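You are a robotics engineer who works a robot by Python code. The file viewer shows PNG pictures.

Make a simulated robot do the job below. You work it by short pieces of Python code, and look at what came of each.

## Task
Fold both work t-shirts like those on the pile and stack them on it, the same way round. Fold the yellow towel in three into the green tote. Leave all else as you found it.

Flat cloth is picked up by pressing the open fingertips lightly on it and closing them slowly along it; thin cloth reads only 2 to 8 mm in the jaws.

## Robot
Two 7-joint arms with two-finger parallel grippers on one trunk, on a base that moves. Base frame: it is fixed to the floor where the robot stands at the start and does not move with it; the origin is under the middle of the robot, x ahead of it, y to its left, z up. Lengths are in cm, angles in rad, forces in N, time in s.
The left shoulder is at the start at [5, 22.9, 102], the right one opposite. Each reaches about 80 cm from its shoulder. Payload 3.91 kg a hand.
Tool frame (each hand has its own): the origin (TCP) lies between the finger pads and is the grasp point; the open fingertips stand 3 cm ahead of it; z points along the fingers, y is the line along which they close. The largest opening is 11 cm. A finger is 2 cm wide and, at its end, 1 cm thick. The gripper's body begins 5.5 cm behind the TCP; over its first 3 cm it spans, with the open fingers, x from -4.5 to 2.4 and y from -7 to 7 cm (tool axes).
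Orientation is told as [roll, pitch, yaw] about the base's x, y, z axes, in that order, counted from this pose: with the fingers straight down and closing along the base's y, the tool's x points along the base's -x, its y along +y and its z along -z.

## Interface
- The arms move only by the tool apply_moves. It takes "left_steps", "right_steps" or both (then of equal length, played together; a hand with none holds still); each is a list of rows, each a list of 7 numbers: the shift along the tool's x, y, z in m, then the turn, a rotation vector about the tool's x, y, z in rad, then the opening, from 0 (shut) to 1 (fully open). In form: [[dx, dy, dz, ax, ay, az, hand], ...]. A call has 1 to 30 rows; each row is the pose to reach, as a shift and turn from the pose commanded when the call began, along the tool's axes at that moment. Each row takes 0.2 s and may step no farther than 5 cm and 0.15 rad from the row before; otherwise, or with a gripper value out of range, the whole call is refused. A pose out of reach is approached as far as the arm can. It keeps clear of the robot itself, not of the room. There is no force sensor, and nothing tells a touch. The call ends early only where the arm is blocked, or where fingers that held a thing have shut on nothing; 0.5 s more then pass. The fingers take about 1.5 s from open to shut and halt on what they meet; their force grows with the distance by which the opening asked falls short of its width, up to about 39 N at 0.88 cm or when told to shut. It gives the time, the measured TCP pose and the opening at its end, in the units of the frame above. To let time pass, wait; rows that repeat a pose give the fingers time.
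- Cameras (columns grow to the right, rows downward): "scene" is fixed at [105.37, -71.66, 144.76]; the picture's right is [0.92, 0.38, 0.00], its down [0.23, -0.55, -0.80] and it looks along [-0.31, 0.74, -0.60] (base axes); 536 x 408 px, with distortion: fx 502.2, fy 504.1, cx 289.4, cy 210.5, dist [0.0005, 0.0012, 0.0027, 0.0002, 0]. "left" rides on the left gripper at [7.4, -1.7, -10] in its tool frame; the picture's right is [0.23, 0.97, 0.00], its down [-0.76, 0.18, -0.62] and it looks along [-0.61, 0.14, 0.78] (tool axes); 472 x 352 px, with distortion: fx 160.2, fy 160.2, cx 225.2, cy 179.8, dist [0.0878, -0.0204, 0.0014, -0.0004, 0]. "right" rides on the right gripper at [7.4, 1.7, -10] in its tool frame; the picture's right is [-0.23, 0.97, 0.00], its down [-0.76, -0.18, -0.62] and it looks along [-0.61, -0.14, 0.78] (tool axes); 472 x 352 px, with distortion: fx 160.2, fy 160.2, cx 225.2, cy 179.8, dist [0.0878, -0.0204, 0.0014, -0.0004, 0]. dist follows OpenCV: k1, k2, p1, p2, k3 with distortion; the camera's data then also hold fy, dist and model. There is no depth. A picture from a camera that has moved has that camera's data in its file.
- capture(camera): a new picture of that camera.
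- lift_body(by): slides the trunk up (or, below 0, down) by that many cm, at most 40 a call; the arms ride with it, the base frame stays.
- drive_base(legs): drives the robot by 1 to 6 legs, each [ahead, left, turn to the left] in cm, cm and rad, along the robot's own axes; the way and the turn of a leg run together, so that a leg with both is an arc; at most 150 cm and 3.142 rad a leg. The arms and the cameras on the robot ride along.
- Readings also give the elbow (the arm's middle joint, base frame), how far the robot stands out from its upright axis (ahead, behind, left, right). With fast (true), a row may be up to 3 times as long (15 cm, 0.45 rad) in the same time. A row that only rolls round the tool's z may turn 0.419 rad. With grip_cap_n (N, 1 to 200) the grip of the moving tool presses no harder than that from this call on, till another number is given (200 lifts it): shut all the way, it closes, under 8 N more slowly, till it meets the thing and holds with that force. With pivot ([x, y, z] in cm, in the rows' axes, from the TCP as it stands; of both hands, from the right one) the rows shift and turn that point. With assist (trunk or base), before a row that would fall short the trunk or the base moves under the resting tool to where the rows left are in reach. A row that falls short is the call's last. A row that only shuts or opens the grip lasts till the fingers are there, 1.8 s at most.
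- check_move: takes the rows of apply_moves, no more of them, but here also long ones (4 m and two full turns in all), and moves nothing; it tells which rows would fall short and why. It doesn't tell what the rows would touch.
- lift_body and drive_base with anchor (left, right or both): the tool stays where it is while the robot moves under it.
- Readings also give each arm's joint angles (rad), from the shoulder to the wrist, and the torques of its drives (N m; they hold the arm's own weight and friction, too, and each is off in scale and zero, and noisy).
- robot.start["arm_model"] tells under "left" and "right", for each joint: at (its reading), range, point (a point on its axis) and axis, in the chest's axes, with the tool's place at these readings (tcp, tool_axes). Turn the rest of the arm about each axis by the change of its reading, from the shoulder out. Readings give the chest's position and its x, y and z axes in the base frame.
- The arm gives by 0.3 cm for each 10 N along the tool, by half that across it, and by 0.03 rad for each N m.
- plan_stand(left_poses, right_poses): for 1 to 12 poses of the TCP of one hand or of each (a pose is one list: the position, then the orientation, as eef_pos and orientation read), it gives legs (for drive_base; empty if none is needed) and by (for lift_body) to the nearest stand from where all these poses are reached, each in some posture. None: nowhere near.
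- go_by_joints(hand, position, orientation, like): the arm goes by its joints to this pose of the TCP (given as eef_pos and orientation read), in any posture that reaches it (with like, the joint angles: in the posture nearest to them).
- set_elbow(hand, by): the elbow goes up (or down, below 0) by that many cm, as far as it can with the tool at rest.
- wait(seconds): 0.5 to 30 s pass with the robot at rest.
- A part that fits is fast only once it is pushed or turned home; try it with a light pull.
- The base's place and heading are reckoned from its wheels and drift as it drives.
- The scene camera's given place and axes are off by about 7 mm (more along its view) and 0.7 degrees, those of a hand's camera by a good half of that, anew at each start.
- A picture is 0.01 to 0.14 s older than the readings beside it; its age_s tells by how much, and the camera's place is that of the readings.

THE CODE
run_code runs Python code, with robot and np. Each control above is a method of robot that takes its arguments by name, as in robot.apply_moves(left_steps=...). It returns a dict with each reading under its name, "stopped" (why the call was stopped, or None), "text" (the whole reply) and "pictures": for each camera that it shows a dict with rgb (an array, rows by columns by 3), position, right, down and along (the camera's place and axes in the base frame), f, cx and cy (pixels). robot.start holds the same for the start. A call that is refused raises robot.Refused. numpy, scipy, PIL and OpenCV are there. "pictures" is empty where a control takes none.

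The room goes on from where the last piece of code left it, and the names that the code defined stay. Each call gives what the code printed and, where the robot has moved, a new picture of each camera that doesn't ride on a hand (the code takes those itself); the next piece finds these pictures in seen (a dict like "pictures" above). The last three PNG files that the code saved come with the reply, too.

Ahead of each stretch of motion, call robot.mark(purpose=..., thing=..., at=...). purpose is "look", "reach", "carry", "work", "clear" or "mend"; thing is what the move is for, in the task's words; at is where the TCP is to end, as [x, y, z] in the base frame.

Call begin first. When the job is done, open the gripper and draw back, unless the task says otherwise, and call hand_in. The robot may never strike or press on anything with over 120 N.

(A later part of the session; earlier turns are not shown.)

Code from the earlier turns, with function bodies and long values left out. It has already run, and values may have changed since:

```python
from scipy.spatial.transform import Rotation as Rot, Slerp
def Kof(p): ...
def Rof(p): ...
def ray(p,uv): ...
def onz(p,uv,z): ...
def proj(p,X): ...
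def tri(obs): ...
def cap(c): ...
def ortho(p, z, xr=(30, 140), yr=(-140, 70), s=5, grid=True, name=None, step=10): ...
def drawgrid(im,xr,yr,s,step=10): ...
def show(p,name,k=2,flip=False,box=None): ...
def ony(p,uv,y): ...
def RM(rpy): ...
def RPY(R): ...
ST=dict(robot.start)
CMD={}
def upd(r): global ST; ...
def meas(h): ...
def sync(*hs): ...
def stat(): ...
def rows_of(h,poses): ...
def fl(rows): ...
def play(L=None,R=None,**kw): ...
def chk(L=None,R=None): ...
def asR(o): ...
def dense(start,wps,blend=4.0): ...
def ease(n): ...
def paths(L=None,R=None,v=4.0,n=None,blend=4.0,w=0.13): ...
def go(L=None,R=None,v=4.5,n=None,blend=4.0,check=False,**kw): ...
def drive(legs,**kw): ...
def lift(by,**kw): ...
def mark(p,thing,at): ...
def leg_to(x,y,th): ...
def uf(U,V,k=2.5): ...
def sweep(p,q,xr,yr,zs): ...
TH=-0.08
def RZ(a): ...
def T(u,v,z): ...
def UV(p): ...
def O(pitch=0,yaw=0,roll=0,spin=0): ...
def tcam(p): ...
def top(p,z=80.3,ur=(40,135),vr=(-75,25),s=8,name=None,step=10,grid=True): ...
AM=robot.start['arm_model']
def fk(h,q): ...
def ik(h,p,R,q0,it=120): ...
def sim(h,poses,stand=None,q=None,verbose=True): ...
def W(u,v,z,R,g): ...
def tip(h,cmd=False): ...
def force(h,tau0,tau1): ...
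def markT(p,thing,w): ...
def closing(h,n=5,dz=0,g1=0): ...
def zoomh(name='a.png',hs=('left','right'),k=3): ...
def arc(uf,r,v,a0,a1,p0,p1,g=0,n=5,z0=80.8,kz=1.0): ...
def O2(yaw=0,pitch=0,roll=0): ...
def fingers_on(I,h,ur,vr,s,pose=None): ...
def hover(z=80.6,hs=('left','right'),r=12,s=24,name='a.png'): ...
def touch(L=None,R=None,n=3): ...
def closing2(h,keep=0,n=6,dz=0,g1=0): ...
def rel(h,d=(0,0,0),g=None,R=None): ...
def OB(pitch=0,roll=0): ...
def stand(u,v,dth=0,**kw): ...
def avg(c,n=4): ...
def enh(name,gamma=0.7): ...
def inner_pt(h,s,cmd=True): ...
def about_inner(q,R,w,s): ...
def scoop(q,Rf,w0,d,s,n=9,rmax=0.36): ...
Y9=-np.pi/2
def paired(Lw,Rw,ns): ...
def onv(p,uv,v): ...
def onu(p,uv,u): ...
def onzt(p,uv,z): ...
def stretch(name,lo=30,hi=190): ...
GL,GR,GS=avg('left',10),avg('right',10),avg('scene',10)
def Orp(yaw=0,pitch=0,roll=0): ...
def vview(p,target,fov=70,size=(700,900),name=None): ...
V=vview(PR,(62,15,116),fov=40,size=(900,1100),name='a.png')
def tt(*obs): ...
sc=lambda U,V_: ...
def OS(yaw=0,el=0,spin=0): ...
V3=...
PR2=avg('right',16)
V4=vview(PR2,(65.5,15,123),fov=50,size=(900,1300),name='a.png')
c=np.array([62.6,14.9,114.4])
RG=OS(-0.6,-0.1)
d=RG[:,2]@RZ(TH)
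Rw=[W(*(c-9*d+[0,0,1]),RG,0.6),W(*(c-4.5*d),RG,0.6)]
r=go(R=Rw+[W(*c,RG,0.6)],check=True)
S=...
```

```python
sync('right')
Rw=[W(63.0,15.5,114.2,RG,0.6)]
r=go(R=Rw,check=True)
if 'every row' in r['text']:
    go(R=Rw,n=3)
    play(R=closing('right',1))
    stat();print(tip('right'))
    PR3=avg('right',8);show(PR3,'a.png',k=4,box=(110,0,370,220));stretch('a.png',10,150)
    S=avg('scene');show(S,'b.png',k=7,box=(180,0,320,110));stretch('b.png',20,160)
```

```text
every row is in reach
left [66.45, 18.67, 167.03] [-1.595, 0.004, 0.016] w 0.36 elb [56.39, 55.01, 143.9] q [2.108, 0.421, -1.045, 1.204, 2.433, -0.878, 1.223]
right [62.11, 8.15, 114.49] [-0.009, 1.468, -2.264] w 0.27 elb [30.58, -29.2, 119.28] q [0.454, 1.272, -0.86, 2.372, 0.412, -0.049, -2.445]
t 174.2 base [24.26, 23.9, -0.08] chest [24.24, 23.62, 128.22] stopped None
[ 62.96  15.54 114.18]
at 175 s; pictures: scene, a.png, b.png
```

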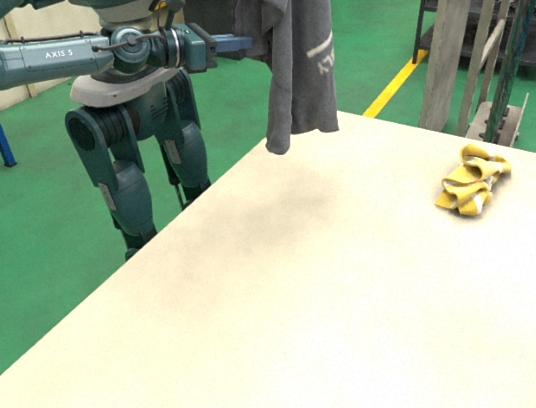

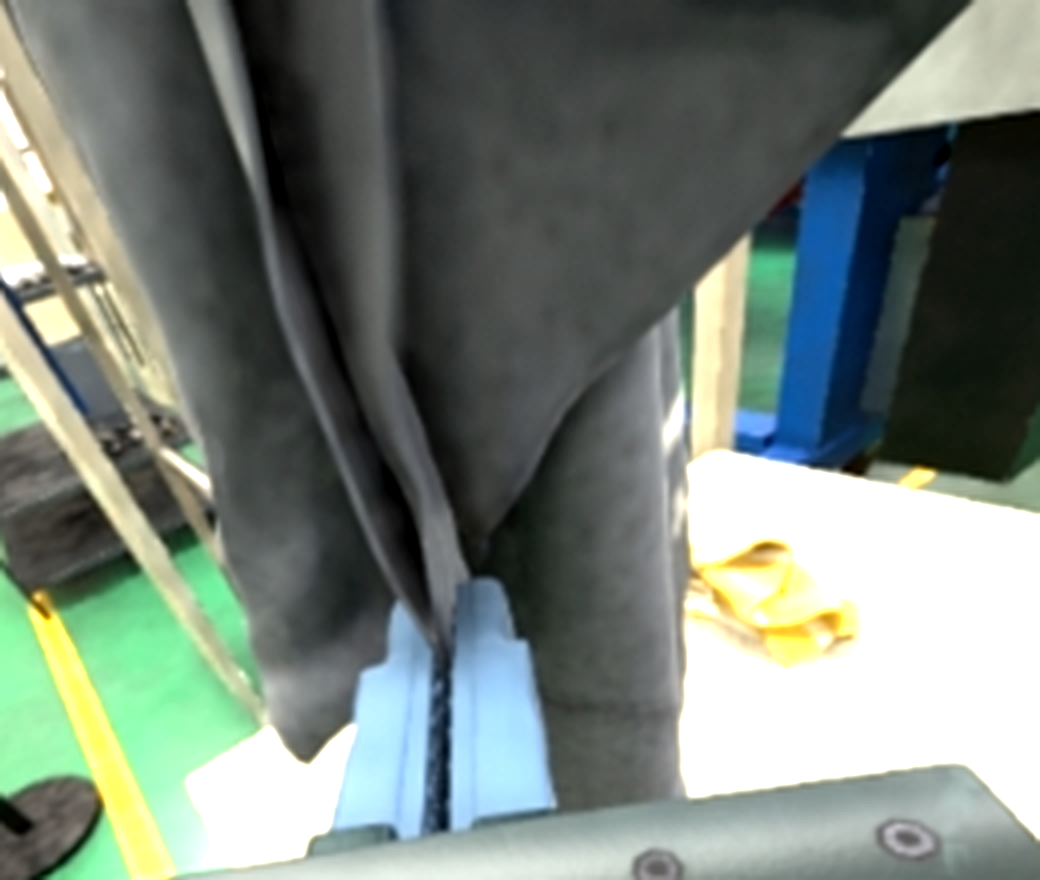

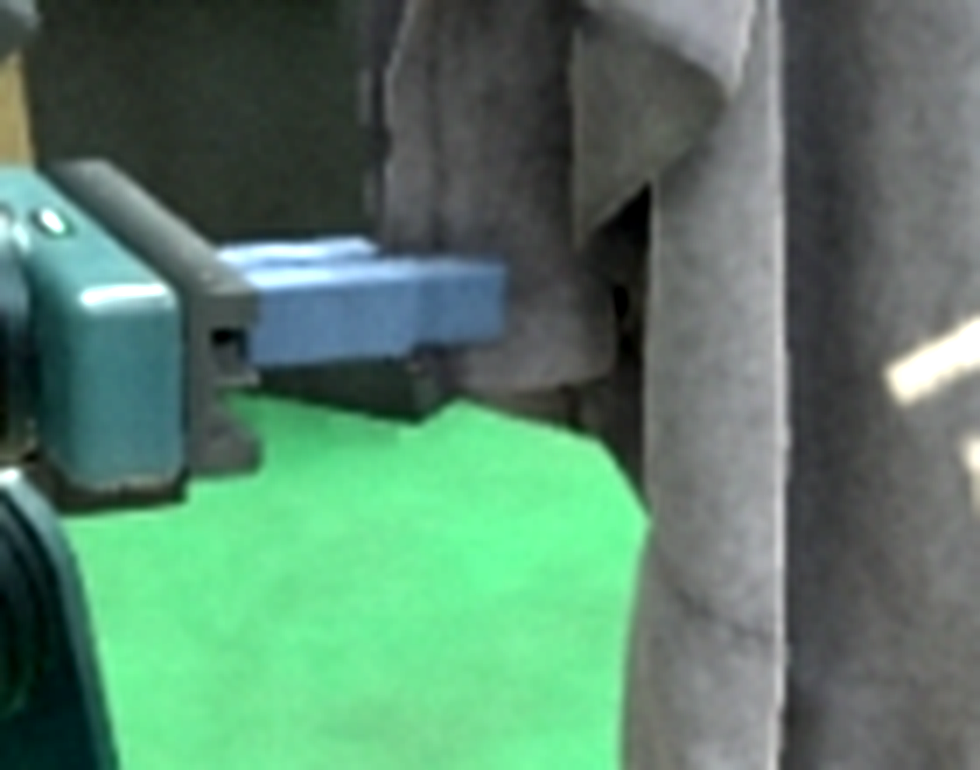

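```python
for px in((345,180),(200,322),(70,400),(292,232)):
    print(onzt(GL,(440-px[0]/3,220-px[1]/3),0))
Lw=[W(67,30,163,Orp(0,-0.3,-1.4),0),W(68,39,156,Orp(0,-0.6,-1.1),0)]
Rw=[W(66,-1,132,OS(-0.9,0,0.0)@RZ(0.6),0),W(68,-11.5,158,O2(Y9,-0.3,1.35),0)]
for w in Rw: print((w[1].T@RZ(TH)).round(2))
print((RG.T@RZ(TH)).round(2))
PP=paired(Lw,Rw,[7,9]);r=chk(**PP)
```

```text
[130.3 157.6   0. ]
[ 84.6 159.9   0. ]
[ 65.3 170.4   0. ]
[110.6 158.6   0. ]
[[ 0.35 -0.44  0.83]
 [ 0.51 -0.65 -0.56]
 [ 0.78  0.62 -0.  ]]
[[ 0.29  0.96 -0.06]
 [ 0.22  0.    0.98]
 [ 0.93 -0.3  -0.21]]
[[ 0.06  0.08  1.  ]
 [ 0.83 -0.56  0.  ]
 [ 0.56  0.82 -0.1 ]]
every row is in reach
at 175 s; pictures: scene
```

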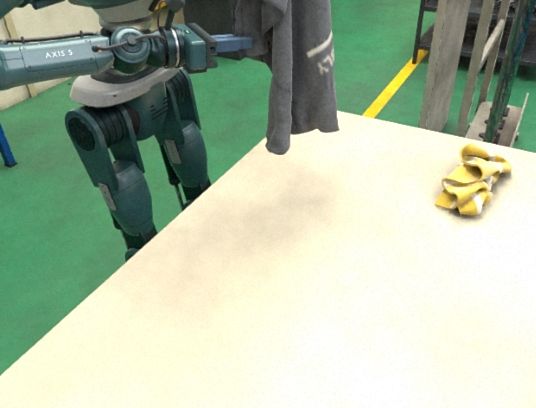

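```python
def slerp(A,B,t): return A@Rot.from_rotvec(t*Rot.from_matrix(A.T@B).as_rotvec()).as_matrix()
RLf=Orp(0,-0.6,-1.1);RRf=O2(Y9,-0.3,1.35);RL0=CMD['left'][1];RR0=CMD['right'][1]
l0=tip('left',True);r0=tip('right',True);Lw=[];Rw=[]
for a in ease(16):
    l=l0+(np.array([68,39,156])-l0)*a
    ang=0.1+(np.pi/2+0.04-0.1)*a;d=53.1-2.6*min(1,a*4)
    r=l+np.array([-2*(1-a),-d*np.sin(ang),-d*np.cos(ang)])
    Lw.append(W(*l,slerp(RL0,RLf,a),0));Rw.append(W(*r,slerp(RR0,RRf,a),0))
PP=paired(Lw,Rw,[2]*7+[2]*2+[1]*7) if False else paths(Lw,Rw,v=4.5,blend=0)
r=chk(**PP);print(len(PP['L']),[round(float(np.linalg.norm((a[0]+3*a[1][:,2])-(b[0]+3*b[1][:,2]))),1) for a,b in zip(PP['L'],PP['R'])])
```

```text
every row is in reach
17 [52.8, 52.3, 51.8, 51.1, 50.6, 50.5, 50.4, 50.4, 50.4, 50.4, 50.3, 50.3, 50.3, 50.4, 50.3, 50.4, 50.5]
at 175 s; pictures: scene
```

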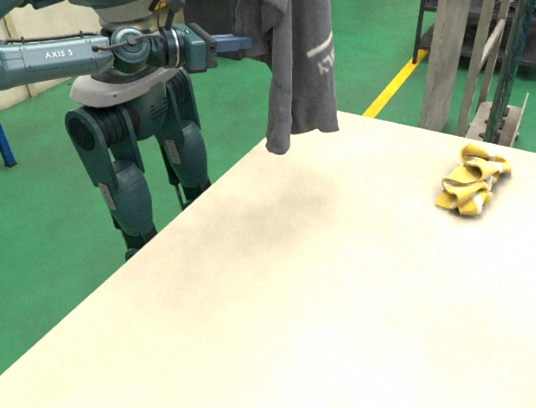

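```python
markT('work','grey work t-shirt',Rw[-1])
play(**PP)
stat();print(tip('left'),tip('right'))
S=avg('scene');show(S,'b.png',k=3,box=(100,0,450,260));stretch('b.png',20,200)
PL,PR=avg('left'),avg('right');show(PL,'a.png',k=2.5,box=(0,0,472,230));show(PR,'c.png',k=2.5,box=(0,0,472,230))
```

```text
left [69.41, 35.8, 157.25] [-1.171, -0.26, 0.466] w 0.36 elb [48.5, 67.51, 142.3] q [2.283, 0.892, -1.285, 1.548, 2.098, -1.176, 1.34]
right [64.26, -15.66, 158.69] [1.358, -0.066, -1.941] w 0.27 elb [19.22, -15.6, 153.49] q [0.332, 2.56, 0.26, 1.812, -1.435, 0.798, -0.663]
t 179.1 base [24.26, 23.9, -0.08] chest [24.26, 23.6, 128.17] stopped None
[ 68.02  39.03 156.12] [ 68.1  -11.35 158.06]
at 180 s; pictures: scene, b.png, a.png, c.png
```

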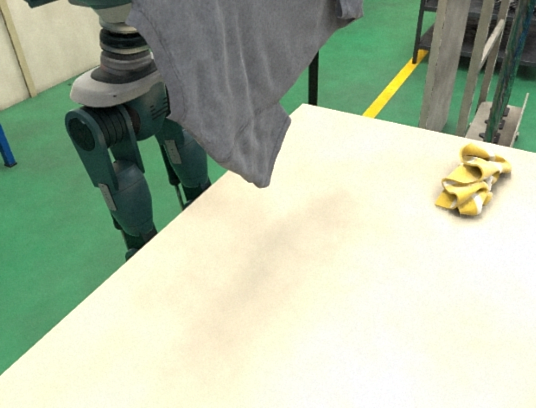

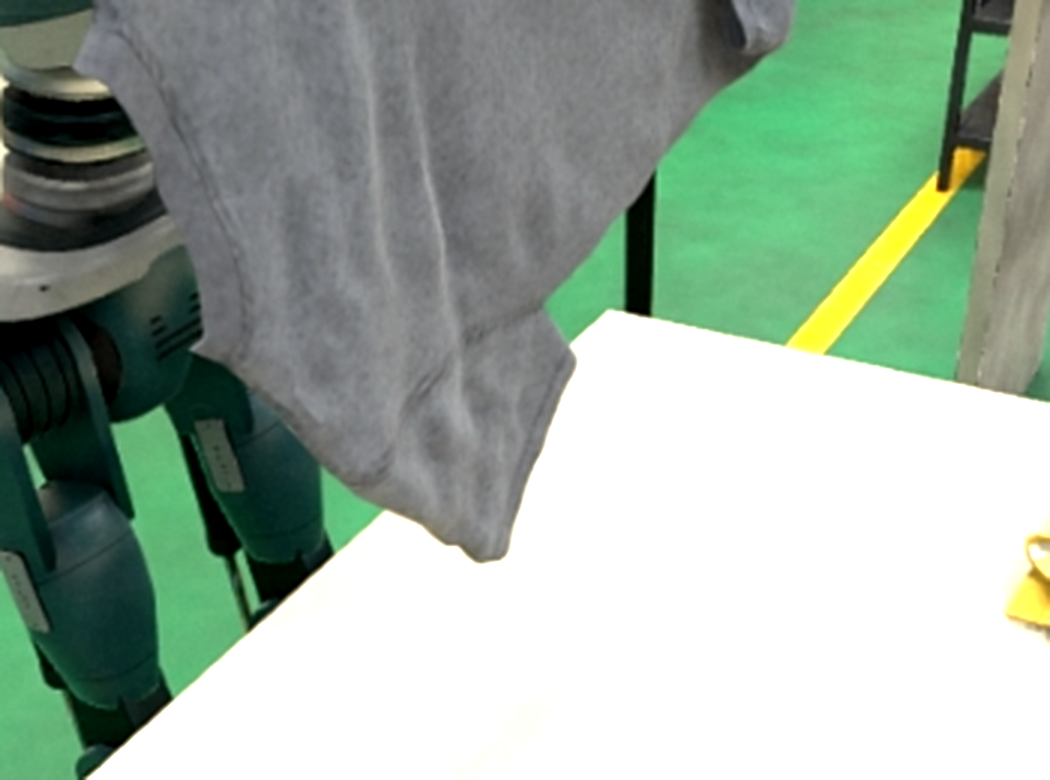

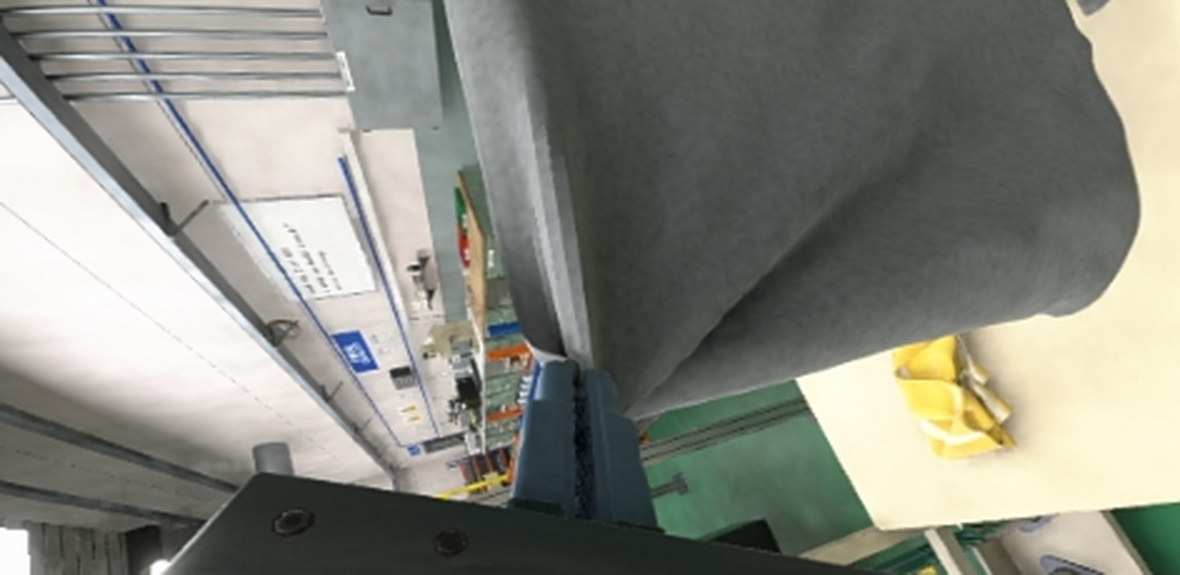

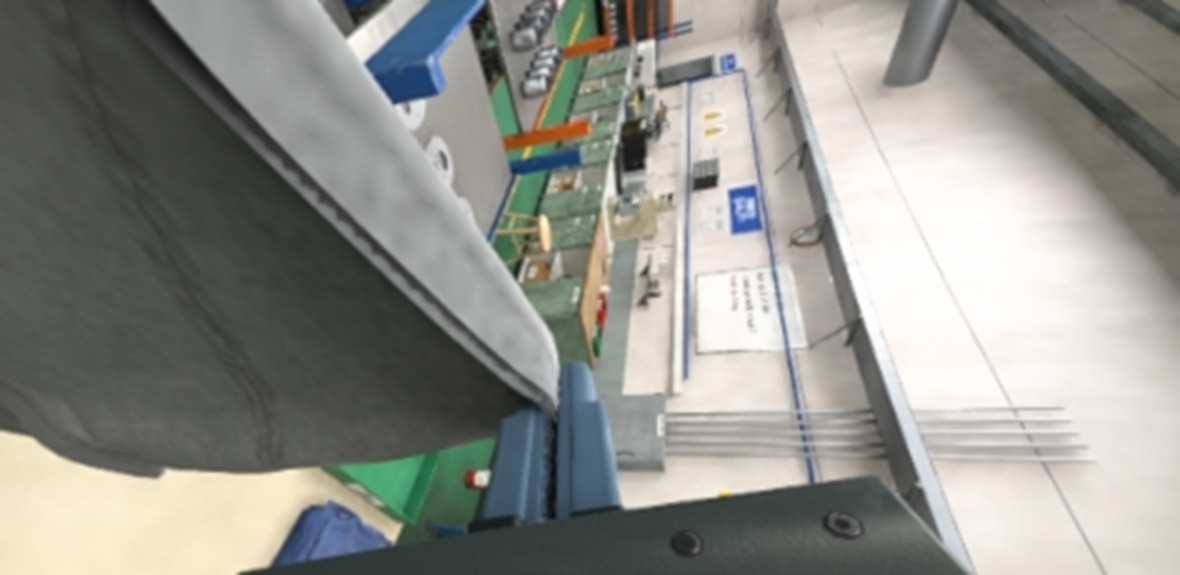

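```python
print(onu(S,(263,186),69),onu(S,(350,19),72),onu(S,(128,23),69))
mark('carry','grey work t-shirt',T(105,-33,158))
stand(29,-8)
print(tip('left'),tip('right'),UV(ST['chest position']))
def drape(pts):
    Lw=[];Rw=[]
    for u,zA,dz,rollR,RLh in pts:
        dv=np.sqrt(51**2-dz**2)
        Lw.append(W(u,-8+dv/2,zA-dz,RLh,0));Rw.append(W(u,-8-dv/2,zA,O2(Y9,-0.35,rollR),0))
    return Lw,Rw
Lw,Rw=drape([(90,159,3,1.4,Orp(0,-1.0,-1.1)),(108,156,3,1.5,O2(Y9+0.2,0,1.4)@RZ(0))])
print((CMD['left'][1].T@RZ(TH)).round(2),(Orp(0,-1.3,-1.1).T@RZ(TH)).round(2))
Lw,Rw=drape([(90,159,3,1.4,Orp(0,-1.0,-1.1)),(108,156,3,1.5,Orp(0,-1.35,-1.1))])
r=chk(**paired(Lw,Rw,[6,6]))
```

```text
[69.   7.4 89.5] [ 72.   41.5 113. ] [ 69.  -20.5 128.1]
[ 74.2    5.34 156.11] [ 74.63 -45.01 158.07] [ 28.6  -8.5 128.2]
[[-0.82 -0.51 -0.26]
 [-0.    0.45 -0.89]
 [ 0.57 -0.73 -0.37]] [[-0.27 -0.86 -0.44]
 [ 0.    0.45 -0.89]
 [ 0.96 -0.24 -0.12]]
right hand would fall short: row 6, 7, 8, 9, 10, 11, 12 (row 6: joint 2 at its end (1 is at the shoulder); short by 0.8 cm and 0.0 rad; no clear posture reaches the last pose from here; it does with the base 10.0 cm ahead and 0.0 to the left; with assist the robot looks for a place from which the rows are in reach)
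at 184 s; pictures: scene
```

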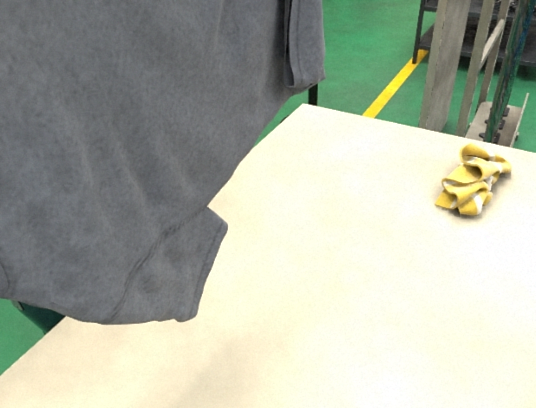

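```python
def selfmotion(h,q,sgn,n=60,step=0.08):
    q=np.array(q,float);x0,R0_,_,_=fk(h,q);lo,hi=np.array(AM[h]['range']).T;prev=None;out=[]
    for i in range(n):
        x,Rx,pts,axs=fk(h,q);J=np.vstack([np.cross(axs,x-pts).T,25*axs.T]);nv=np.linalg.svd(J)[2][-1]
        if prev is None:
            dz=(fk(h,q+1e-3*nv)[2][3]-pts[3])[2];nv*=sgn*np.sign(dz)
        elif nv@prev<0: nv=-nv
        prev=nv;q2,e,pts=ik(h,x0,R0_,q+step*nv)
        if e>0.3 or np.linalg.norm(q2-q)<0.01: break
        q=q2;out.append((q.copy(),pts[3]))
    return out
print(ST['right_joint angles'],ST['right_elbow'])
for q,e in selfmotion('right',ST['right_joint angles'],-1)[::5]: print(q.round(2),e.round(1))
for u in(104,106,108):
    Lw,Rw=drape([(u,154,3,1.6,Orp(0,-1.45,-1.1))]);Rw=[W(u,-33.4,154,O2(Y9,-0.1,1.7),0)]
    sim('right',Rw,q=[1.8,1,-1.2,1,-1,0.5,-0.5]);sim('left',Lw)
```

```text
[0.333, 2.559, 0.258, 1.813, -1.433, 0.796, -0.663] [22.99, -50.1, 153.51]
[ 0.32  2.52  0.3   1.81 -1.47  0.84 -0.66] [ -1.2 -40.5  24.9]
[ 0.22  2.34  0.53  1.81 -1.62  1.04 -0.65] [  1.9 -44.5  22.2]
[ 0.06  2.21  0.79  1.81 -1.75  1.21 -0.67] [  5.3 -47.   19.6]
[-0.15  2.12  1.07  1.81 -1.85  1.35 -0.71] [  8.5 -48.4  17.4]
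[-0.37  2.08  1.36  1.81 -1.93  1.47 -0.75] [ 11.5 -49.   15.5]
[-0.6   2.07  1.66  1.81 -2.02  1.58 -0.79] [ 14.3 -49.1  13.8]
[-0.83  2.1   1.95  1.81 -2.11  1.68 -0.85] [ 17.2 -48.7  12.2]
[-1.04  2.16  2.23  1.81 -2.22  1.79 -0.92] [ 20.4 -47.7  10.5]
r [101.  -33.1 153.6] err 0.0 [ 2.14  0.54 -1.82  1.12 -2.61  0.68 -0.24] elb [ 57.2 -45.5 142.7]
l [101.   17.8 151.2] err 0.0 [ 2.06  0.62 -1.64  1.07  1.08 -0.57  1.78] elb [ 56.8  30.9 140.5]
r [103.  -33.1 153.6] err 0.0 [ 2.12  0.47 -1.83  0.99 -2.58  0.61 -0.26] elb [ 58.3 -43.6 142.6]
l [103.   17.8 151.2] err 0.0 [ 2.04  0.55 -1.63  0.93  1.16 -0.53  1.68] elb [ 58.   29.  140.5]
r [105.  -33.1 153.6] err 0.0 [ 2.09  0.39 -1.85  0.83 -2.53  0.54 -0.31] elb [ 59.4 -41.4 142.3]
l [105.   17.8 151.2] err 0.0 [ 2.01  0.47 -1.61  0.76  1.27 -0.49  1.53] elb [ 59.4  26.6 140.3]
at 184 s; pictures: none, as the robot has not moved
```

```python
c=np.array(ST['chest position']);Rc=np.array(ST['chest axes']).T
q0=np.array(ST['right_joint angles']);lt=tip('left')
for tgt in [(74.6,-43,158),(85,-36,160),(78,-30,162)]:
    p,R_,_=W(*tgt,O2(Y9,-0.3,1.35),0)
    q,e,pts=ik('right',Rc.T@(p-c),Rc.T@R_,[2.2,1.1,-1.5,1.7,-2.3,0.9,-0.2],it=300)
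    cands=[q]+[a for a,_ in selfmotion('right',q,-1,40)[4::6]]+[a for a,_ in selfmotion('right',q,1,30)[4::6]]
    print(tgt,e)
    for q1 in cands:
        P_=[];A_=[]
        for t in np.linspace(0,1,21):
            x,Rx,_,_=fk('right',q0+(q1-q0)*t);P_.append((Rc@(x+3*Rx[:,2])+c)@RZ(TH));A_.append(Rot.from_matrix(R_.T@Rc@Rx).magnitude())
        P_=np.array(P_);print(q1.round(2),'max dist %.1f'%np.linalg.norm(P_-lt,axis=1).max(),'mid',P_[10].round(0),'zmin %.0f'%P_[:,2].min(),'rot %.2f'%max(A_))
```

```text
(74.6, -43, 158) 0.0008565748837211685
[ 2.56  1.02 -1.51  1.83 -2.02  1.6  -0.73] max dist 74.0 mid [ 69. -66. 145.] zmin 144 rot 0.61
[ 2.34  1.   -1.23  1.83 -2.12  1.71 -0.79] max dist 73.3 mid [ 69. -66. 146.] zmin 145 rot 0.54
[ 2.09  0.92 -0.89  1.83 -2.26  1.85 -0.89] max dist 72.5 mid [ 69. -66. 147.] zmin 146 rot 0.45
[ 2.79  1.01 -1.8   1.83 -1.93  1.49 -0.68] max dist 74.4 mid [ 70. -65. 143.] zmin 143 rot 0.68
(85, -36, 160) 0.012764224274866853
[ 2.45  0.69 -1.59  1.48 -2.11  1.46 -0.67] max dist 76.5 mid [ 76. -67. 142.] zmin 141 rot 0.74
[ 2.27  0.67 -1.31  1.48 -2.27  1.58 -0.76] max dist 76.7 mid [ 75. -69. 143.] zmin 142 rot 0.66
[ 2.07  0.6  -0.99  1.48 -2.48  1.71 -0.89] max dist 76.6 mid [ 74. -70. 145.] zmin 144 rot 0.56
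[ 1.9   0.47 -0.69  1.48 -2.72  1.81 -1.06] max dist 76.8 mid [ 74. -70. 146.] zmin 145 rot 0.48
[ 2.64  0.66 -1.88  1.48 -1.96  1.33 -0.6 ] max dist 76.4 mid [ 78. -65. 140.] zmin 140 rot 0.82
[ 2.84  0.58 -2.21  1.48 -1.78  1.14 -0.54] max dist 75.6 mid [ 81. -62. 139.] zmin 139 rot 0.93
(78, -30, 162) 0.01537119975284014
[ 2.56  0.6  -1.54  1.58 -2.03  1.66 -0.57] max dist 74.1 mid [ 76. -63. 143.] zmin 143 rot 0.79
[ 2.38  0.58 -1.27  1.58 -2.2   1.8  -0.65] max dist 74.3 mid [ 75. -65. 143.] zmin 143 rot 0.71
[ 2.18  0.49 -0.97  1.58 -2.44  1.94 -0.79] max dist 74.5 mid [ 74. -66. 144.] zmin 144 rot 0.61
[ 2.75  0.59 -1.81  1.58 -1.88  1.51 -0.51] max dist 73.8 mid [ 77. -61. 142.] zmin 142 rot 0.87
at 184 s; pictures: none, as the robot has not moved
```

```python
sync()
Lw=[W(70,-17.5,156,Orp(0,-0.6,-1.1),0)];Rw=[W(70,-67,158,O2(Y9,-0.1,1.75),0)]
r=go(L=Lw,R=Rw,check=True)
if 'every row' in r['text']:
    markT('mend','grey work t-shirt',Rw[-1])
    go(L=Lw,R=Rw,v=3.5)
    stat();print(tip('left'),tip('right'))
    q0=np.array(ST['right_joint angles']);lt=tip('left');p,R_=meas('right');c=np.array(ST['chest position']);Rc=np.array(ST['chest axes']).T
    q,e,pts=ik('right',Rc.T@(p-c),Rc.T@R_,[1.2,1.2,-0.5,1.8,-2.0,1.3,-0.6],it=300);print(q.round(2),e)
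    cands=[q]+[a for a,_ in selfmotion('right',q,-1,40)[4::5]]+[a for a,_ in selfmotion('right',q,1,40)[4::5]]
    for q1 in cands:
        P_=[]
        for t in np.linspace(0,1,21):
            x,Rx,_,_=fk('right',q0+(q1-q0)*t);P_.append((Rc@(x+3*Rx[:,2])+c)@RZ(TH))
        P_=np.array(P_);print(q1.round(2),fk('right',q1)[2][3].round(0),'max dist %.1f'%np.linalg.norm(P_-lt,axis=1).max(),'dev %.1f'%np.linalg.norm(P_-P_[0],axis=1).max())
```

```text
every row is in reach
left [66.88, -20.82, 157.15] [-1.171, -0.26, 0.473] w 0.36 elb [54.11, 20.49, 150.7] q [2.435, 0.405, -1.407, 1.566, 1.841, -0.946, 1.876]
right [61.52, -71.93, 157.42] [1.751, 0.018, -1.752] w 0.27 elb [22.7, -63.69, 132.49] q [1.204, 1.831, -0.415, 1.634, -1.456, 0.607, -1.496]
t 187.4 base [27.64, -10.72, -0.072] chest [27.84, -10.83, 128.24] stopped None
[ 70.04 -17.6  156.02] [ 70.01 -67.09 157.96]
[ 1.27  1.8  -0.44  1.63 -1.5   0.65 -1.49] 0.0033450283637260375
[ 1.27  1.8  -0.44  1.63 -1.5   0.65 -1.49] [ -0. -53.   4.] max dist 49.5 dev 0.0
[ 1.57  1.71 -0.64  1.63 -1.6   0.75 -1.49] [  2. -54.   2.] max dist 49.8 dev 0.5
[ 1.87  1.67 -0.89  1.63 -1.64  0.81 -1.49] [  3. -54.   1.] max dist 50.4 dev 1.2
[ 2.17  1.65 -1.15  1.63 -1.67  0.84 -1.49] [  4. -54.   0.] max dist 50.9 dev 2.0
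[ 2.46  1.65 -1.42  1.63 -1.69  0.86 -1.5 ] [  5. -54.  -0.] max dist 51.4 dev 2.7
[ 2.76  1.65 -1.69  1.63 -1.71  0.88 -1.5 ] [  5. -54.  -0.] max dist 51.9 dev 3.5
[ 3.04  1.65 -1.96  1.63 -1.73  0.91 -1.5 ] [  6. -54.  -1.] max dist 52.4 dev 4.2
[ 3.1   1.65 -2.01  1.63 -1.73  0.91 -1.51] [  6. -54.  -1.] max dist 52.5 dev 4.4
[ 2.93  1.65 -1.85  1.63 -1.72  0.9  -1.5 ] [  5. -54.  -1.] max dist 52.2 dev 3.9
[ 1.04  1.95 -0.39  1.63 -1.29  0.48 -1.55] [ -3. -52.   7.] max dist 49.6 dev 0.1
[ 0.91  2.08 -0.41  1.63 -1.01  0.34 -1.7 ] [ -5. -50.  10.] max dist 49.5 dev 0.4
[ 0.84  2.17 -0.44  1.63 -0.71  0.26 -1.92] [ -6. -49.  13.] max dist 49.5 dev 0.8
[ 0.79  2.23 -0.47  1.63 -0.41  0.22 -2.17] [ -7. -48.  14.] max dist 49.5 dev 1.3
[ 0.75  2.28 -0.49  1.63 -0.11  0.21 -2.42] [ -7. -47.  16.] max dist 49.5 dev 2.0
[ 0.71  2.33 -0.51  1.63  0.19  0.21 -2.68] [ -7. -46.  17.] max dist 49.5 dev 2.7
[ 0.67  2.38 -0.54  1.63  0.49  0.23 -2.93] [ -7. -45.  18.] max dist 49.5 dev 3.4
[ 0.66  2.38 -0.54  1.63  0.53  0.24 -2.96] [ -7. -45.  18.] max dist 49.5 dev 3.5
at 187 s; pictures: scene
```

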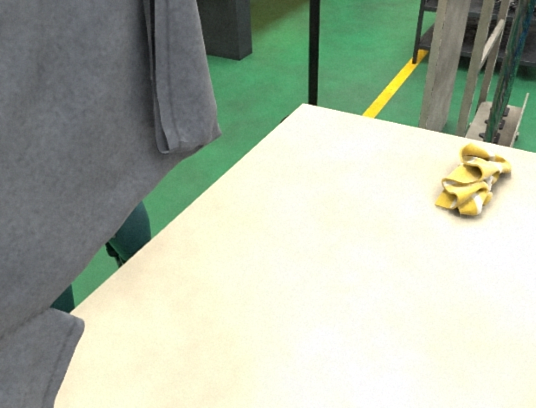

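```python
best=None
for tgt in [(74,-63,157),(77,-60,157)]:
    p,R_,_=W(*tgt,O2(Y9,-0.1,1.7),0)
    q,e,pts=ik('right',Rc.T@(p-c),Rc.T@R_,[1.4,1.15,-0.5,1.7,-2.0,1.3,-1.2],it=300)
    cands=[q]+[a for a,_ in selfmotion('right',q,1,30)[4::5]]
    print(tgt,e)
    for q1 in cands:
        P_=[]
        for t in np.linspace(0,1,21):
            x,Rx,_,_=fk('right',q0+(q1-q0)*t);P_.append((Rc@(x+3*Rx[:,2])+c)@RZ(TH))
        P_=np.array(P_);dev=np.linalg.norm(P_-np.linspace(P_[0],P_[-1],21),axis=1).max()
        print(q1.round(2),fk('right',q1)[2][3].round(0),'max dist %.1f'%np.linalg.norm(P_-lt,axis=1).max(),'dev %.1f'%dev)
```

```text
(74, -63, 157) 0.019569447182585978
[ 1.22  1.58 -0.28  1.7  -1.81  0.84 -1.31] [  6. -54.   2.] max dist 49.5 dev 0.5
[ 0.95  1.66 -0.07  1.69 -1.76  0.76 -1.29] [  4. -54.   3.] max dist 49.5 dev 0.7
[ 0.82  1.88 -0.15  1.7  -1.59  0.53 -1.25] [ -0. -53.   8.] max dist 49.5 dev 0.4
[ 0.71  2.08 -0.25  1.7  -1.37  0.32 -1.29] [ -3. -50.  12.] max dist 49.5 dev 1.2
[ 0.65  2.21 -0.31  1.7  -1.08  0.19 -1.47] [ -4. -48.  15.] max dist 49.5 dev 1.3
[ 0.61  2.27 -0.35  1.7  -0.78  0.14 -1.72] [ -5. -47.  17.] max dist 49.5 dev 1.1
[ 0.59  2.31 -0.37  1.7  -0.49  0.11 -1.98] [ -5. -46.  18.] max dist 49.5 dev 1.1
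(77, -60, 157) 0.006356664988534077
[ 1.32  1.4  -0.31  1.72 -2.01  0.96 -1.25] [ 11. -53.   0.] max dist 49.5 dev 1.1
[ 1.56  1.46 -0.61  1.72 -1.97  0.89 -1.21] [  9. -54.   2.] max dist 49.5 dev 1.7
[ 1.82  1.49 -0.9   1.72 -1.95  0.85 -1.19] [  9. -54.   2.] max dist 49.5 dev 2.5
[ 2.09  1.5  -1.2   1.72 -1.94  0.83 -1.18] [  8. -54.   3.] max dist 49.6 dev 3.3
[ 2.37  1.51 -1.49  1.72 -1.93  0.81 -1.17] [  8. -54.   3.] max dist 49.9 dev 4.0
[ 2.64  1.51 -1.78  1.72 -1.92  0.8  -1.16] [  7. -54.   3.] max dist 50.2 dev 4.6
[ 2.92  1.5  -2.07  1.72 -1.91  0.78 -1.15] [  7. -54.   4.] max dist 50.5 dev 5.1
at 187 s; pictures: none, as the robot has not moved
```

```python
p,R_,_=W(78,-58.5,157,O2(Y9,-0.1,1.7),0)
q1,e,pts=ik('right',Rc.T@(p-c),Rc.T@R_,[1.65,1.35,-0.7,1.7,-2.0,0.9,-1.2],it=300);print(q1.round(2),e)
markT('mend','grey work t-shirt',(p,))
r=upd(robot.go_by_joints(hand='right',position=[float(x) for x in p],orientation=[float(x) for x in RPY(R_)],like=[float(x) for x in q1]));sync()
stat();print(tip('left'),tip('right'))
def drape(pts,vc=-8.5,D=51):
    Lw=[];Rw=[]
    for u,zA,dz,RRh,RLh in pts:
        dv=np.sqrt(D**2-dz**2)
        Lw.append(W(u,vc+dv/2,zA-dz,RLh,0));Rw.append(W(u,vc-dv/2,zA,RRh,0))
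    return Lw,Rw
Lw,Rw=drape([(108,155,4,O2(Y9,-0.2,1.65),Orp(0,-1.35,-1.1))])
r=go(L=Lw,R=Rw,check=True)
```

```text
[ 1.63  1.43 -0.69  1.74 -2.03  0.9  -1.15] 0.0012984372658006139
Traceback (most recent call last):
  File "code75", line 5, in <module>
    r=upd(robot.go_by_joints(hand='right',position=[float(x) for x in p],orientation=[float(x) for x in RPY(R_)],like=[float(x) for x in q1]));sync()
          ~~~~~~~~~~~~~~~~~~^^^^^^^^^^^^^^^^^^^^^^^^^^^^^^^^^^^^^^^^^^^^^^^^^^^^^^^^^^^^^^^^^^^^^^^^^^^^^^^^^^^^^^^^^^^^^^^^^^^^^^^^^^^^^^^^^
Refused: it found no way there; nothing moved
at 187 s; pictures: scene
```

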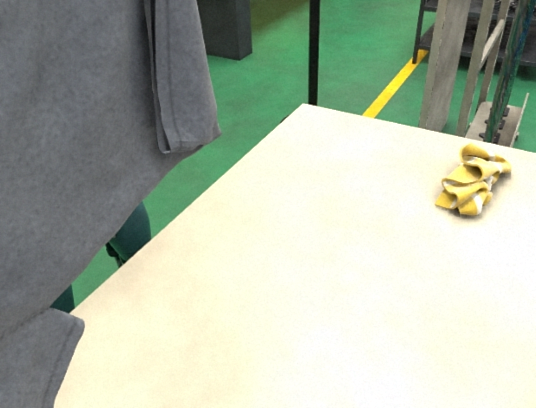

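```python
def drape(pts,vc=-8.5,D=51):
    Lw=[];Rw=[]
    for u,zA,dz,RRh,RLh in pts:
        dv=np.sqrt(D**2-dz**2)
        Lw.append(W(u,vc+dv/2,zA-dz,RLh,0));Rw.append(W(u,vc-dv/2,zA,RRh,0))
    return Lw,Rw
print(RPY(R_))
Lw,Rw=drape([(108,155,4,O2(Y9,-0.2,1.65),Orp(0,-1.35,-1.1))])
r=go(L=Lw,R=Rw,check=True)
Lw0,Rw0=drape([(78,157,2,O2(Y9,-0.1,1.7),Orp(0,-0.7,-1.1))],vc=-34,D=50)
r=chk(**paired(Lw0+Lw,Rw0+Rw,[4,10]))
Lw2,Rw2=drape([(98,149,6,O2(Y9,-0.3,1.45),Orp(0,-1.2,-1.0)),(67,120,11,O2(Y9,-0.45,0.6),Orp(-0.3,-0.5,-0.5)),(53,102,11,O2(Y9,-0.5,-0.2),Orp(-0.8,0,0))])
r=chk(**paired(Lw0+Lw+Lw2,Rw0+Rw+Rw2,[4,10,3,7,6]))
```

```text
[ 1.69936163  0.01286334 -1.74996828]
every row is in reach
every row is in reach
every row is in reach
at 190 s; pictures: scene
```

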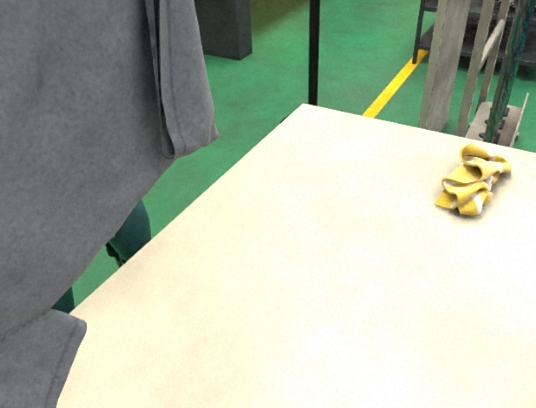

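```python
sync()
Lw0,Rw0=drape([(80,157.5,2,O2(Y9,-0.1,1.7),Orp(0,-0.75,-1.1))],vc=-30,D=50)
Lw1,Rw1=drape([(96,156.5,3,O2(Y9,-0.15,1.65),Orp(0,-1.1,-1.1))],vc=-13,D=50.5)
Lw,Rw=drape([(108,154.5,4,O2(Y9,-0.2,1.65),Orp(0,-1.35,-1.1))])
PP=paired(Lw0+Lw1+Lw,Rw0+Rw1+Rw,[6,7,6])
r=chk(**PP)
if 'every row' in r['text']:
    markT('carry','grey work t-shirt',Rw[-1])
    play(**PP)
    stat();print(tip('left'),tip('right'))
    PL,PR=avg('left'),avg('right');show(PL,'a.png',k=2.5,box=(0,0,472,230));show(PR,'c.png',k=2.5,box=(0,0,472,230))
```

```text
every row is in reach
left [106.29, 8.85, 150.79] [-1.457, -0.457, 1.241] w 0.36 elb [61.81, 20.9, 139.99] q [1.99, 0.438, -1.531, 0.661, 1.548, -0.538, 1.192]
right [101.93, -41.49, 154.17] [1.646, 0.016, -1.85] w 0.27 elb [57.1, -44.41, 141.5] q [2.039, 0.335, -1.662, 0.752, -2.538, 0.691, -0.475]
t 196.2 base [27.64, -10.72, -0.072] chest [27.77, -10.85, 128.18] stopped None
[108.17  16.72 150.48] [107.85 -33.81 154.4 ]
at 196 s; pictures: scene, a.png, c.png
```

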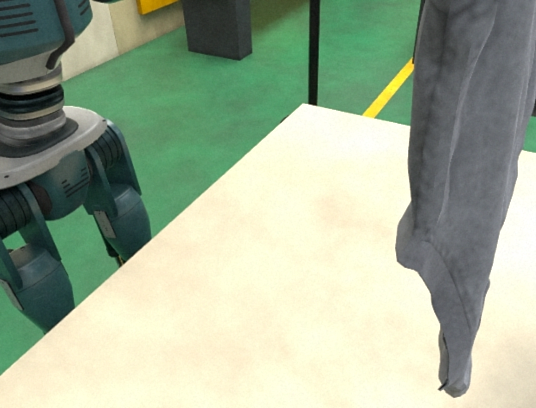

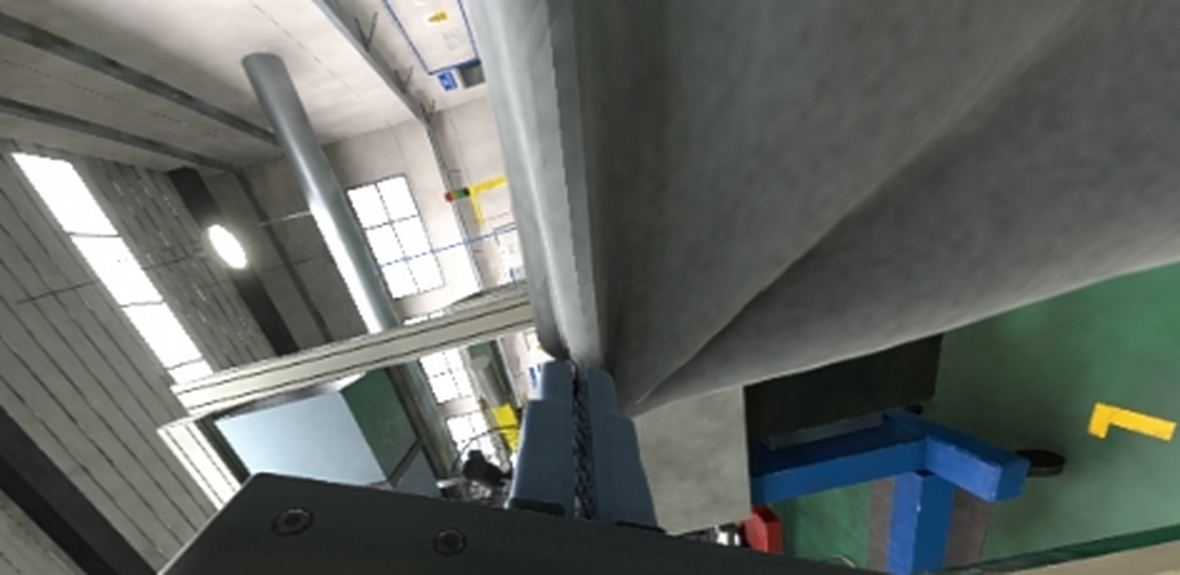

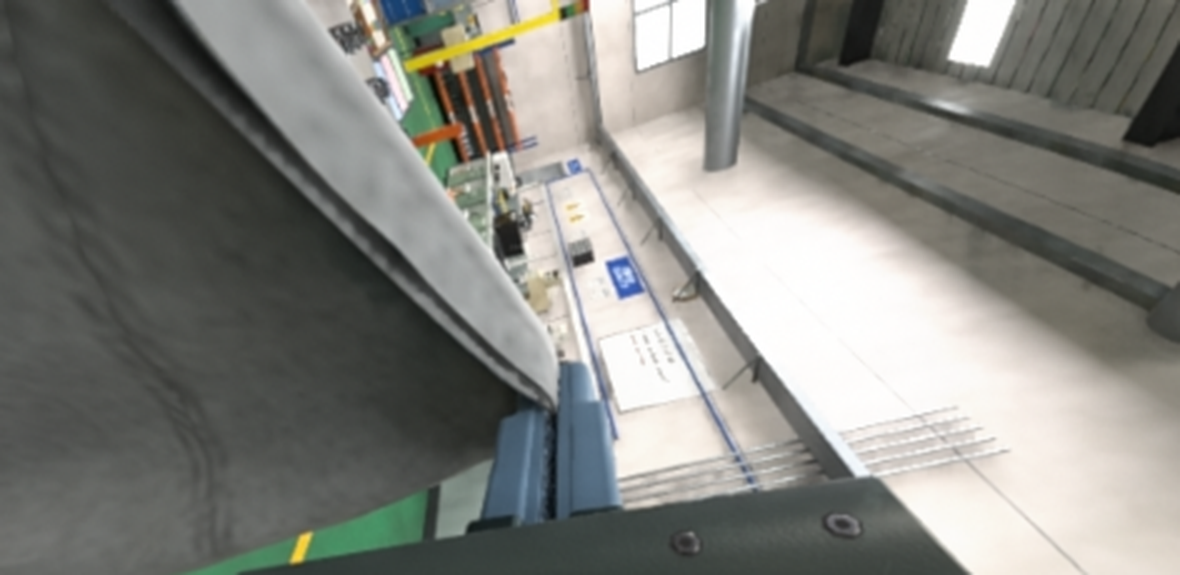

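```python
S=avg('scene');print(onv(S,(455,395),-19),onv(S,(455,395),-22))
U0,V0=34.0,-25.0
def lay(ac,phi,off=3.0):
    phi=np.radians(phi);n=np.array([np.cos(phi),-np.sin(phi)]);out=[]
    for a,b_ in((0,0),(11.5,49.5)):
        d=(ac+b_*np.tan(phi)-a)*np.cos(phi);f=np.array([U0+a,V0+b_])+(d-off)*n
        out.append((f[0],f[1],80.3+d-1.0))
    return out
A3,B3=lay(53,8);A4,B4=lay(42,8);print(np.round([A3,B3,A4,B4],1))
Rw=[W(107,-34,148,O2(Y9,-0.25,1.55),0),W(100,-33.8,145.5,O2(Y9,-0.25,1.4),0),W(*A3,O2(Y9-0.14,-0.35,1.0),0),W(*A4,O2(Y9-0.14,-0.35,0.8),0)]
Lw=[W(108,16.7,144.3,Orp(0,-1.3,-1.1),0),W(103.5,16.7,142,Orp(0,-1.2,-1.05),0),W(*B3,Orp(-0.1,-0.85,-0.8),0),W(*B4,Orp(-0.3,-0.6,-0.55),0)]
PP=paired(Lw,Rw,[3,3,7,5])
r=chk(**PP)
if 'every row' in r['text']:
    markT('work','grey work t-shirt',Rw[-1])
    play(**PP)
    stat();print(tip('left'),tip('right'))
    S=avg('scene');top(S,80.6,(60,125),(-45,50),10,'b.png',step=5)
```

```text
[112.6 -19.   86. ] [112.5 -22.   90. ]
[[ 83.  -31.9 131.8]
 [ 90.   18.2 127.3]
 [ 72.2 -30.4 120.9]
 [ 79.3  19.8 116.4]]
every row is in reach
left [79.62, 15.12, 118.41] [-0.644, -0.503, -0.04] w 0.34 elb [46.1, 40.51, 129.0] q [1.651, 1.332, -1.553, 1.792, 2.037, -0.976, 0.213]
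right [67.59, -34.59, 122.84] [0.833, -0.241, -2.042] w 0.27 elb [50.2, -54.0, 142.31] q [2.199, 0.695, -1.929, 2.33, -1.901, 1.773, 0.236]
t 202.7 base [27.64, -10.72, -0.072] chest [27.81, -10.85, 128.17] stopped None
[ 79.38  19.68 116.31] [ 72.01 -30.37 120.88]
at 203 s; pictures: scene, b.png
```

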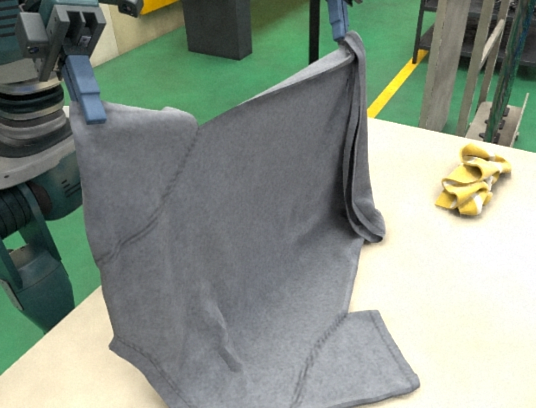

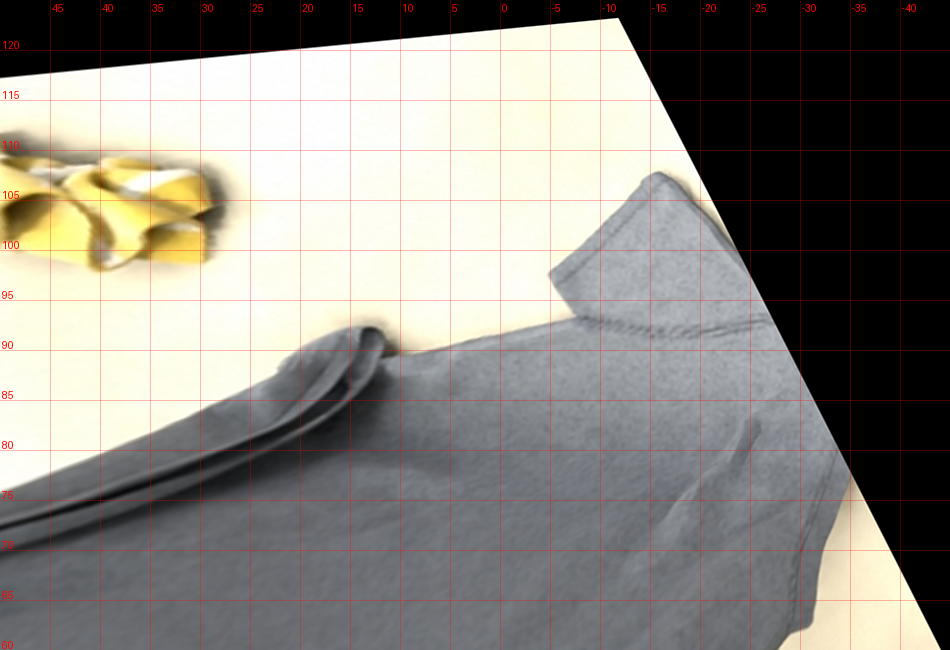

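```python
sync()
Rw=[W(61,-29,110.5,O2(Y9-0.1,-0.4,0.3),0),W(54,-27.5,103.5,O2(Y9,-0.45,-0.05),0),W(52,-26.2,100,O2(Y9,-0.45,-0.2),0)]
Lw=[W(64,20,102.5,Orp(-0.3,-0.3,-0.3),0),W(51,20.3,90.5,Orp(-0.3,0,-0.1),0),W(41.5,20.3,83,Orp(-0.3,0,0),0)]
PP=paired(Lw,Rw,[5,5,4])
r=chk(**PP)
if 'every row' in r['text']:
    markT('work','grey work t-shirt',Lw[-1])
    play(**PP)
    stat();print(tip('left'),tip('right'))
    S=avg('scene');top(S,80.6,(35,115),(-45,50),10,'b.png',step=5)
    _=zoomh('a.png',k=4)
```

```text
every row is in reach
left [42.96, 17.01, 86.08] [-0.002, 0.005, -0.379] w 0.34 elb [41.8, 41.3, 122.7] q [0.88, 1.389, -2.147, 2.424, 0.375, -1.007, 1.166]
right [50.28, -28.9, 102.74] [-0.223, -0.438, -1.557] w 0.27 elb [58.38, -48.59, 130.8] q [1.693, 0.468, -2.033, 2.316, -1.47, 1.587, 0.194]
t 207.9 base [27.64, -10.72, -0.072] chest [27.8, -10.84, 128.18] stopped None
[41.45 20.39 83.08] [ 51.88 -26.09 100.09]
at 208 s; pictures: scene, b.png, a.png
```

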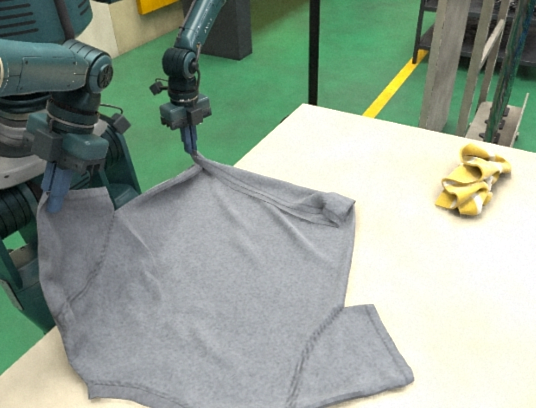

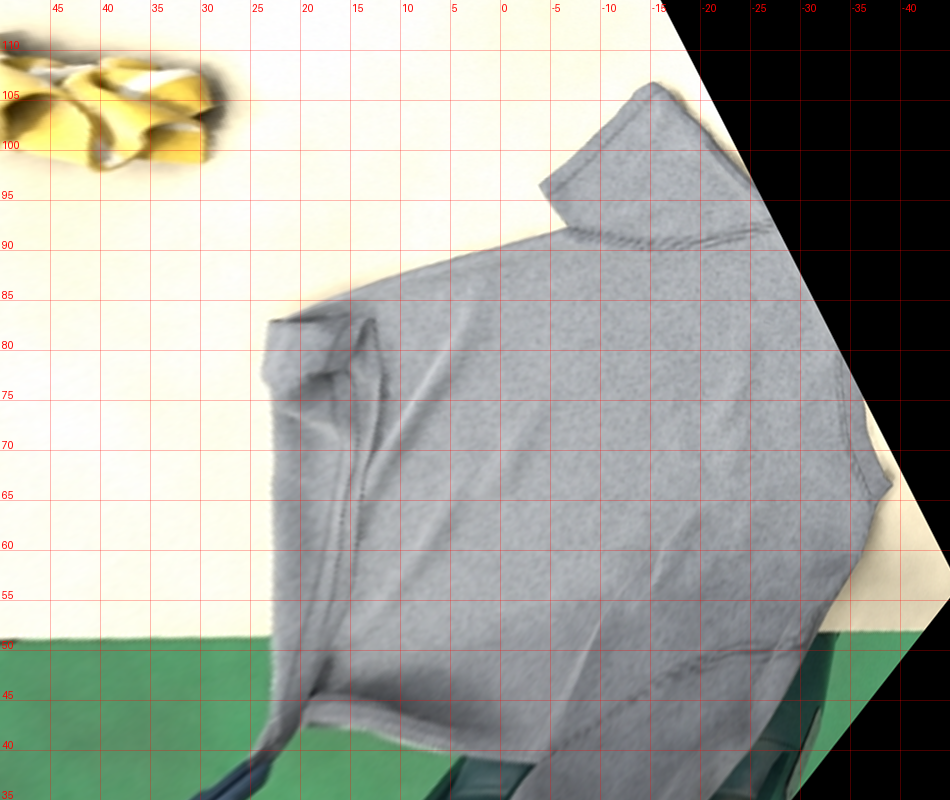

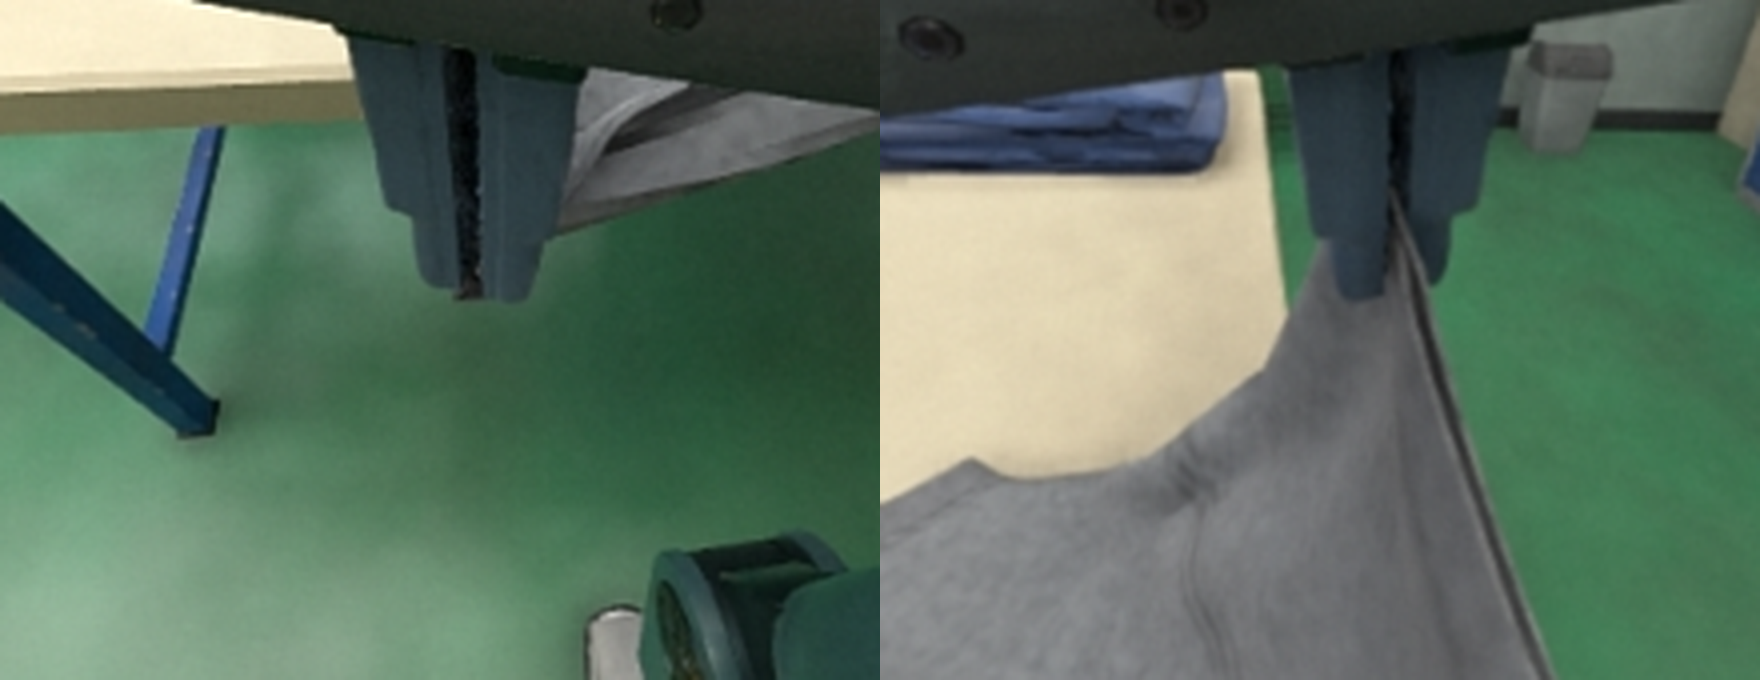

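```python
markT('clear','grey work t-shirt',W(41.5,20.3,86,O(0),0.5))
play(L=closing('left',1,g1=0.5))
Lw=[W(46,23,92,O(0),0.5),W(66,18,96,O(-0.1),0.5),W(78,15,93,O(-0.15),0.5)]
markT('reach','grey work t-shirt',Lw[-1])
r=go(L=Lw,check=True)
if 'every row' in r['text']:
    go(L=Lw)
    stat();print(tip('left'),tip('right'))
    S=avg('scene');top(S,80.6,(35,115),(-45,50),10,'b.png',step=5)
    PL=avg('left');top(PL,82,(62,95),(0,32),26,'a.png',step=2);stretch('a.png',30,190)
    show(S,'c.png',k=10,box=(280,165,380,245));stretch('c.png',50,220)
```

```text
left hand would fall short: row 3, 4, 5 (row 3: joint 4 at its end (1 is at the shoulder); short by 3.0 cm and 0.087 rad; another posture of the arm reaches the last pose; with assist the robot looks for a place from which the rows are in reach)
at 210 s; pictures: scene
```

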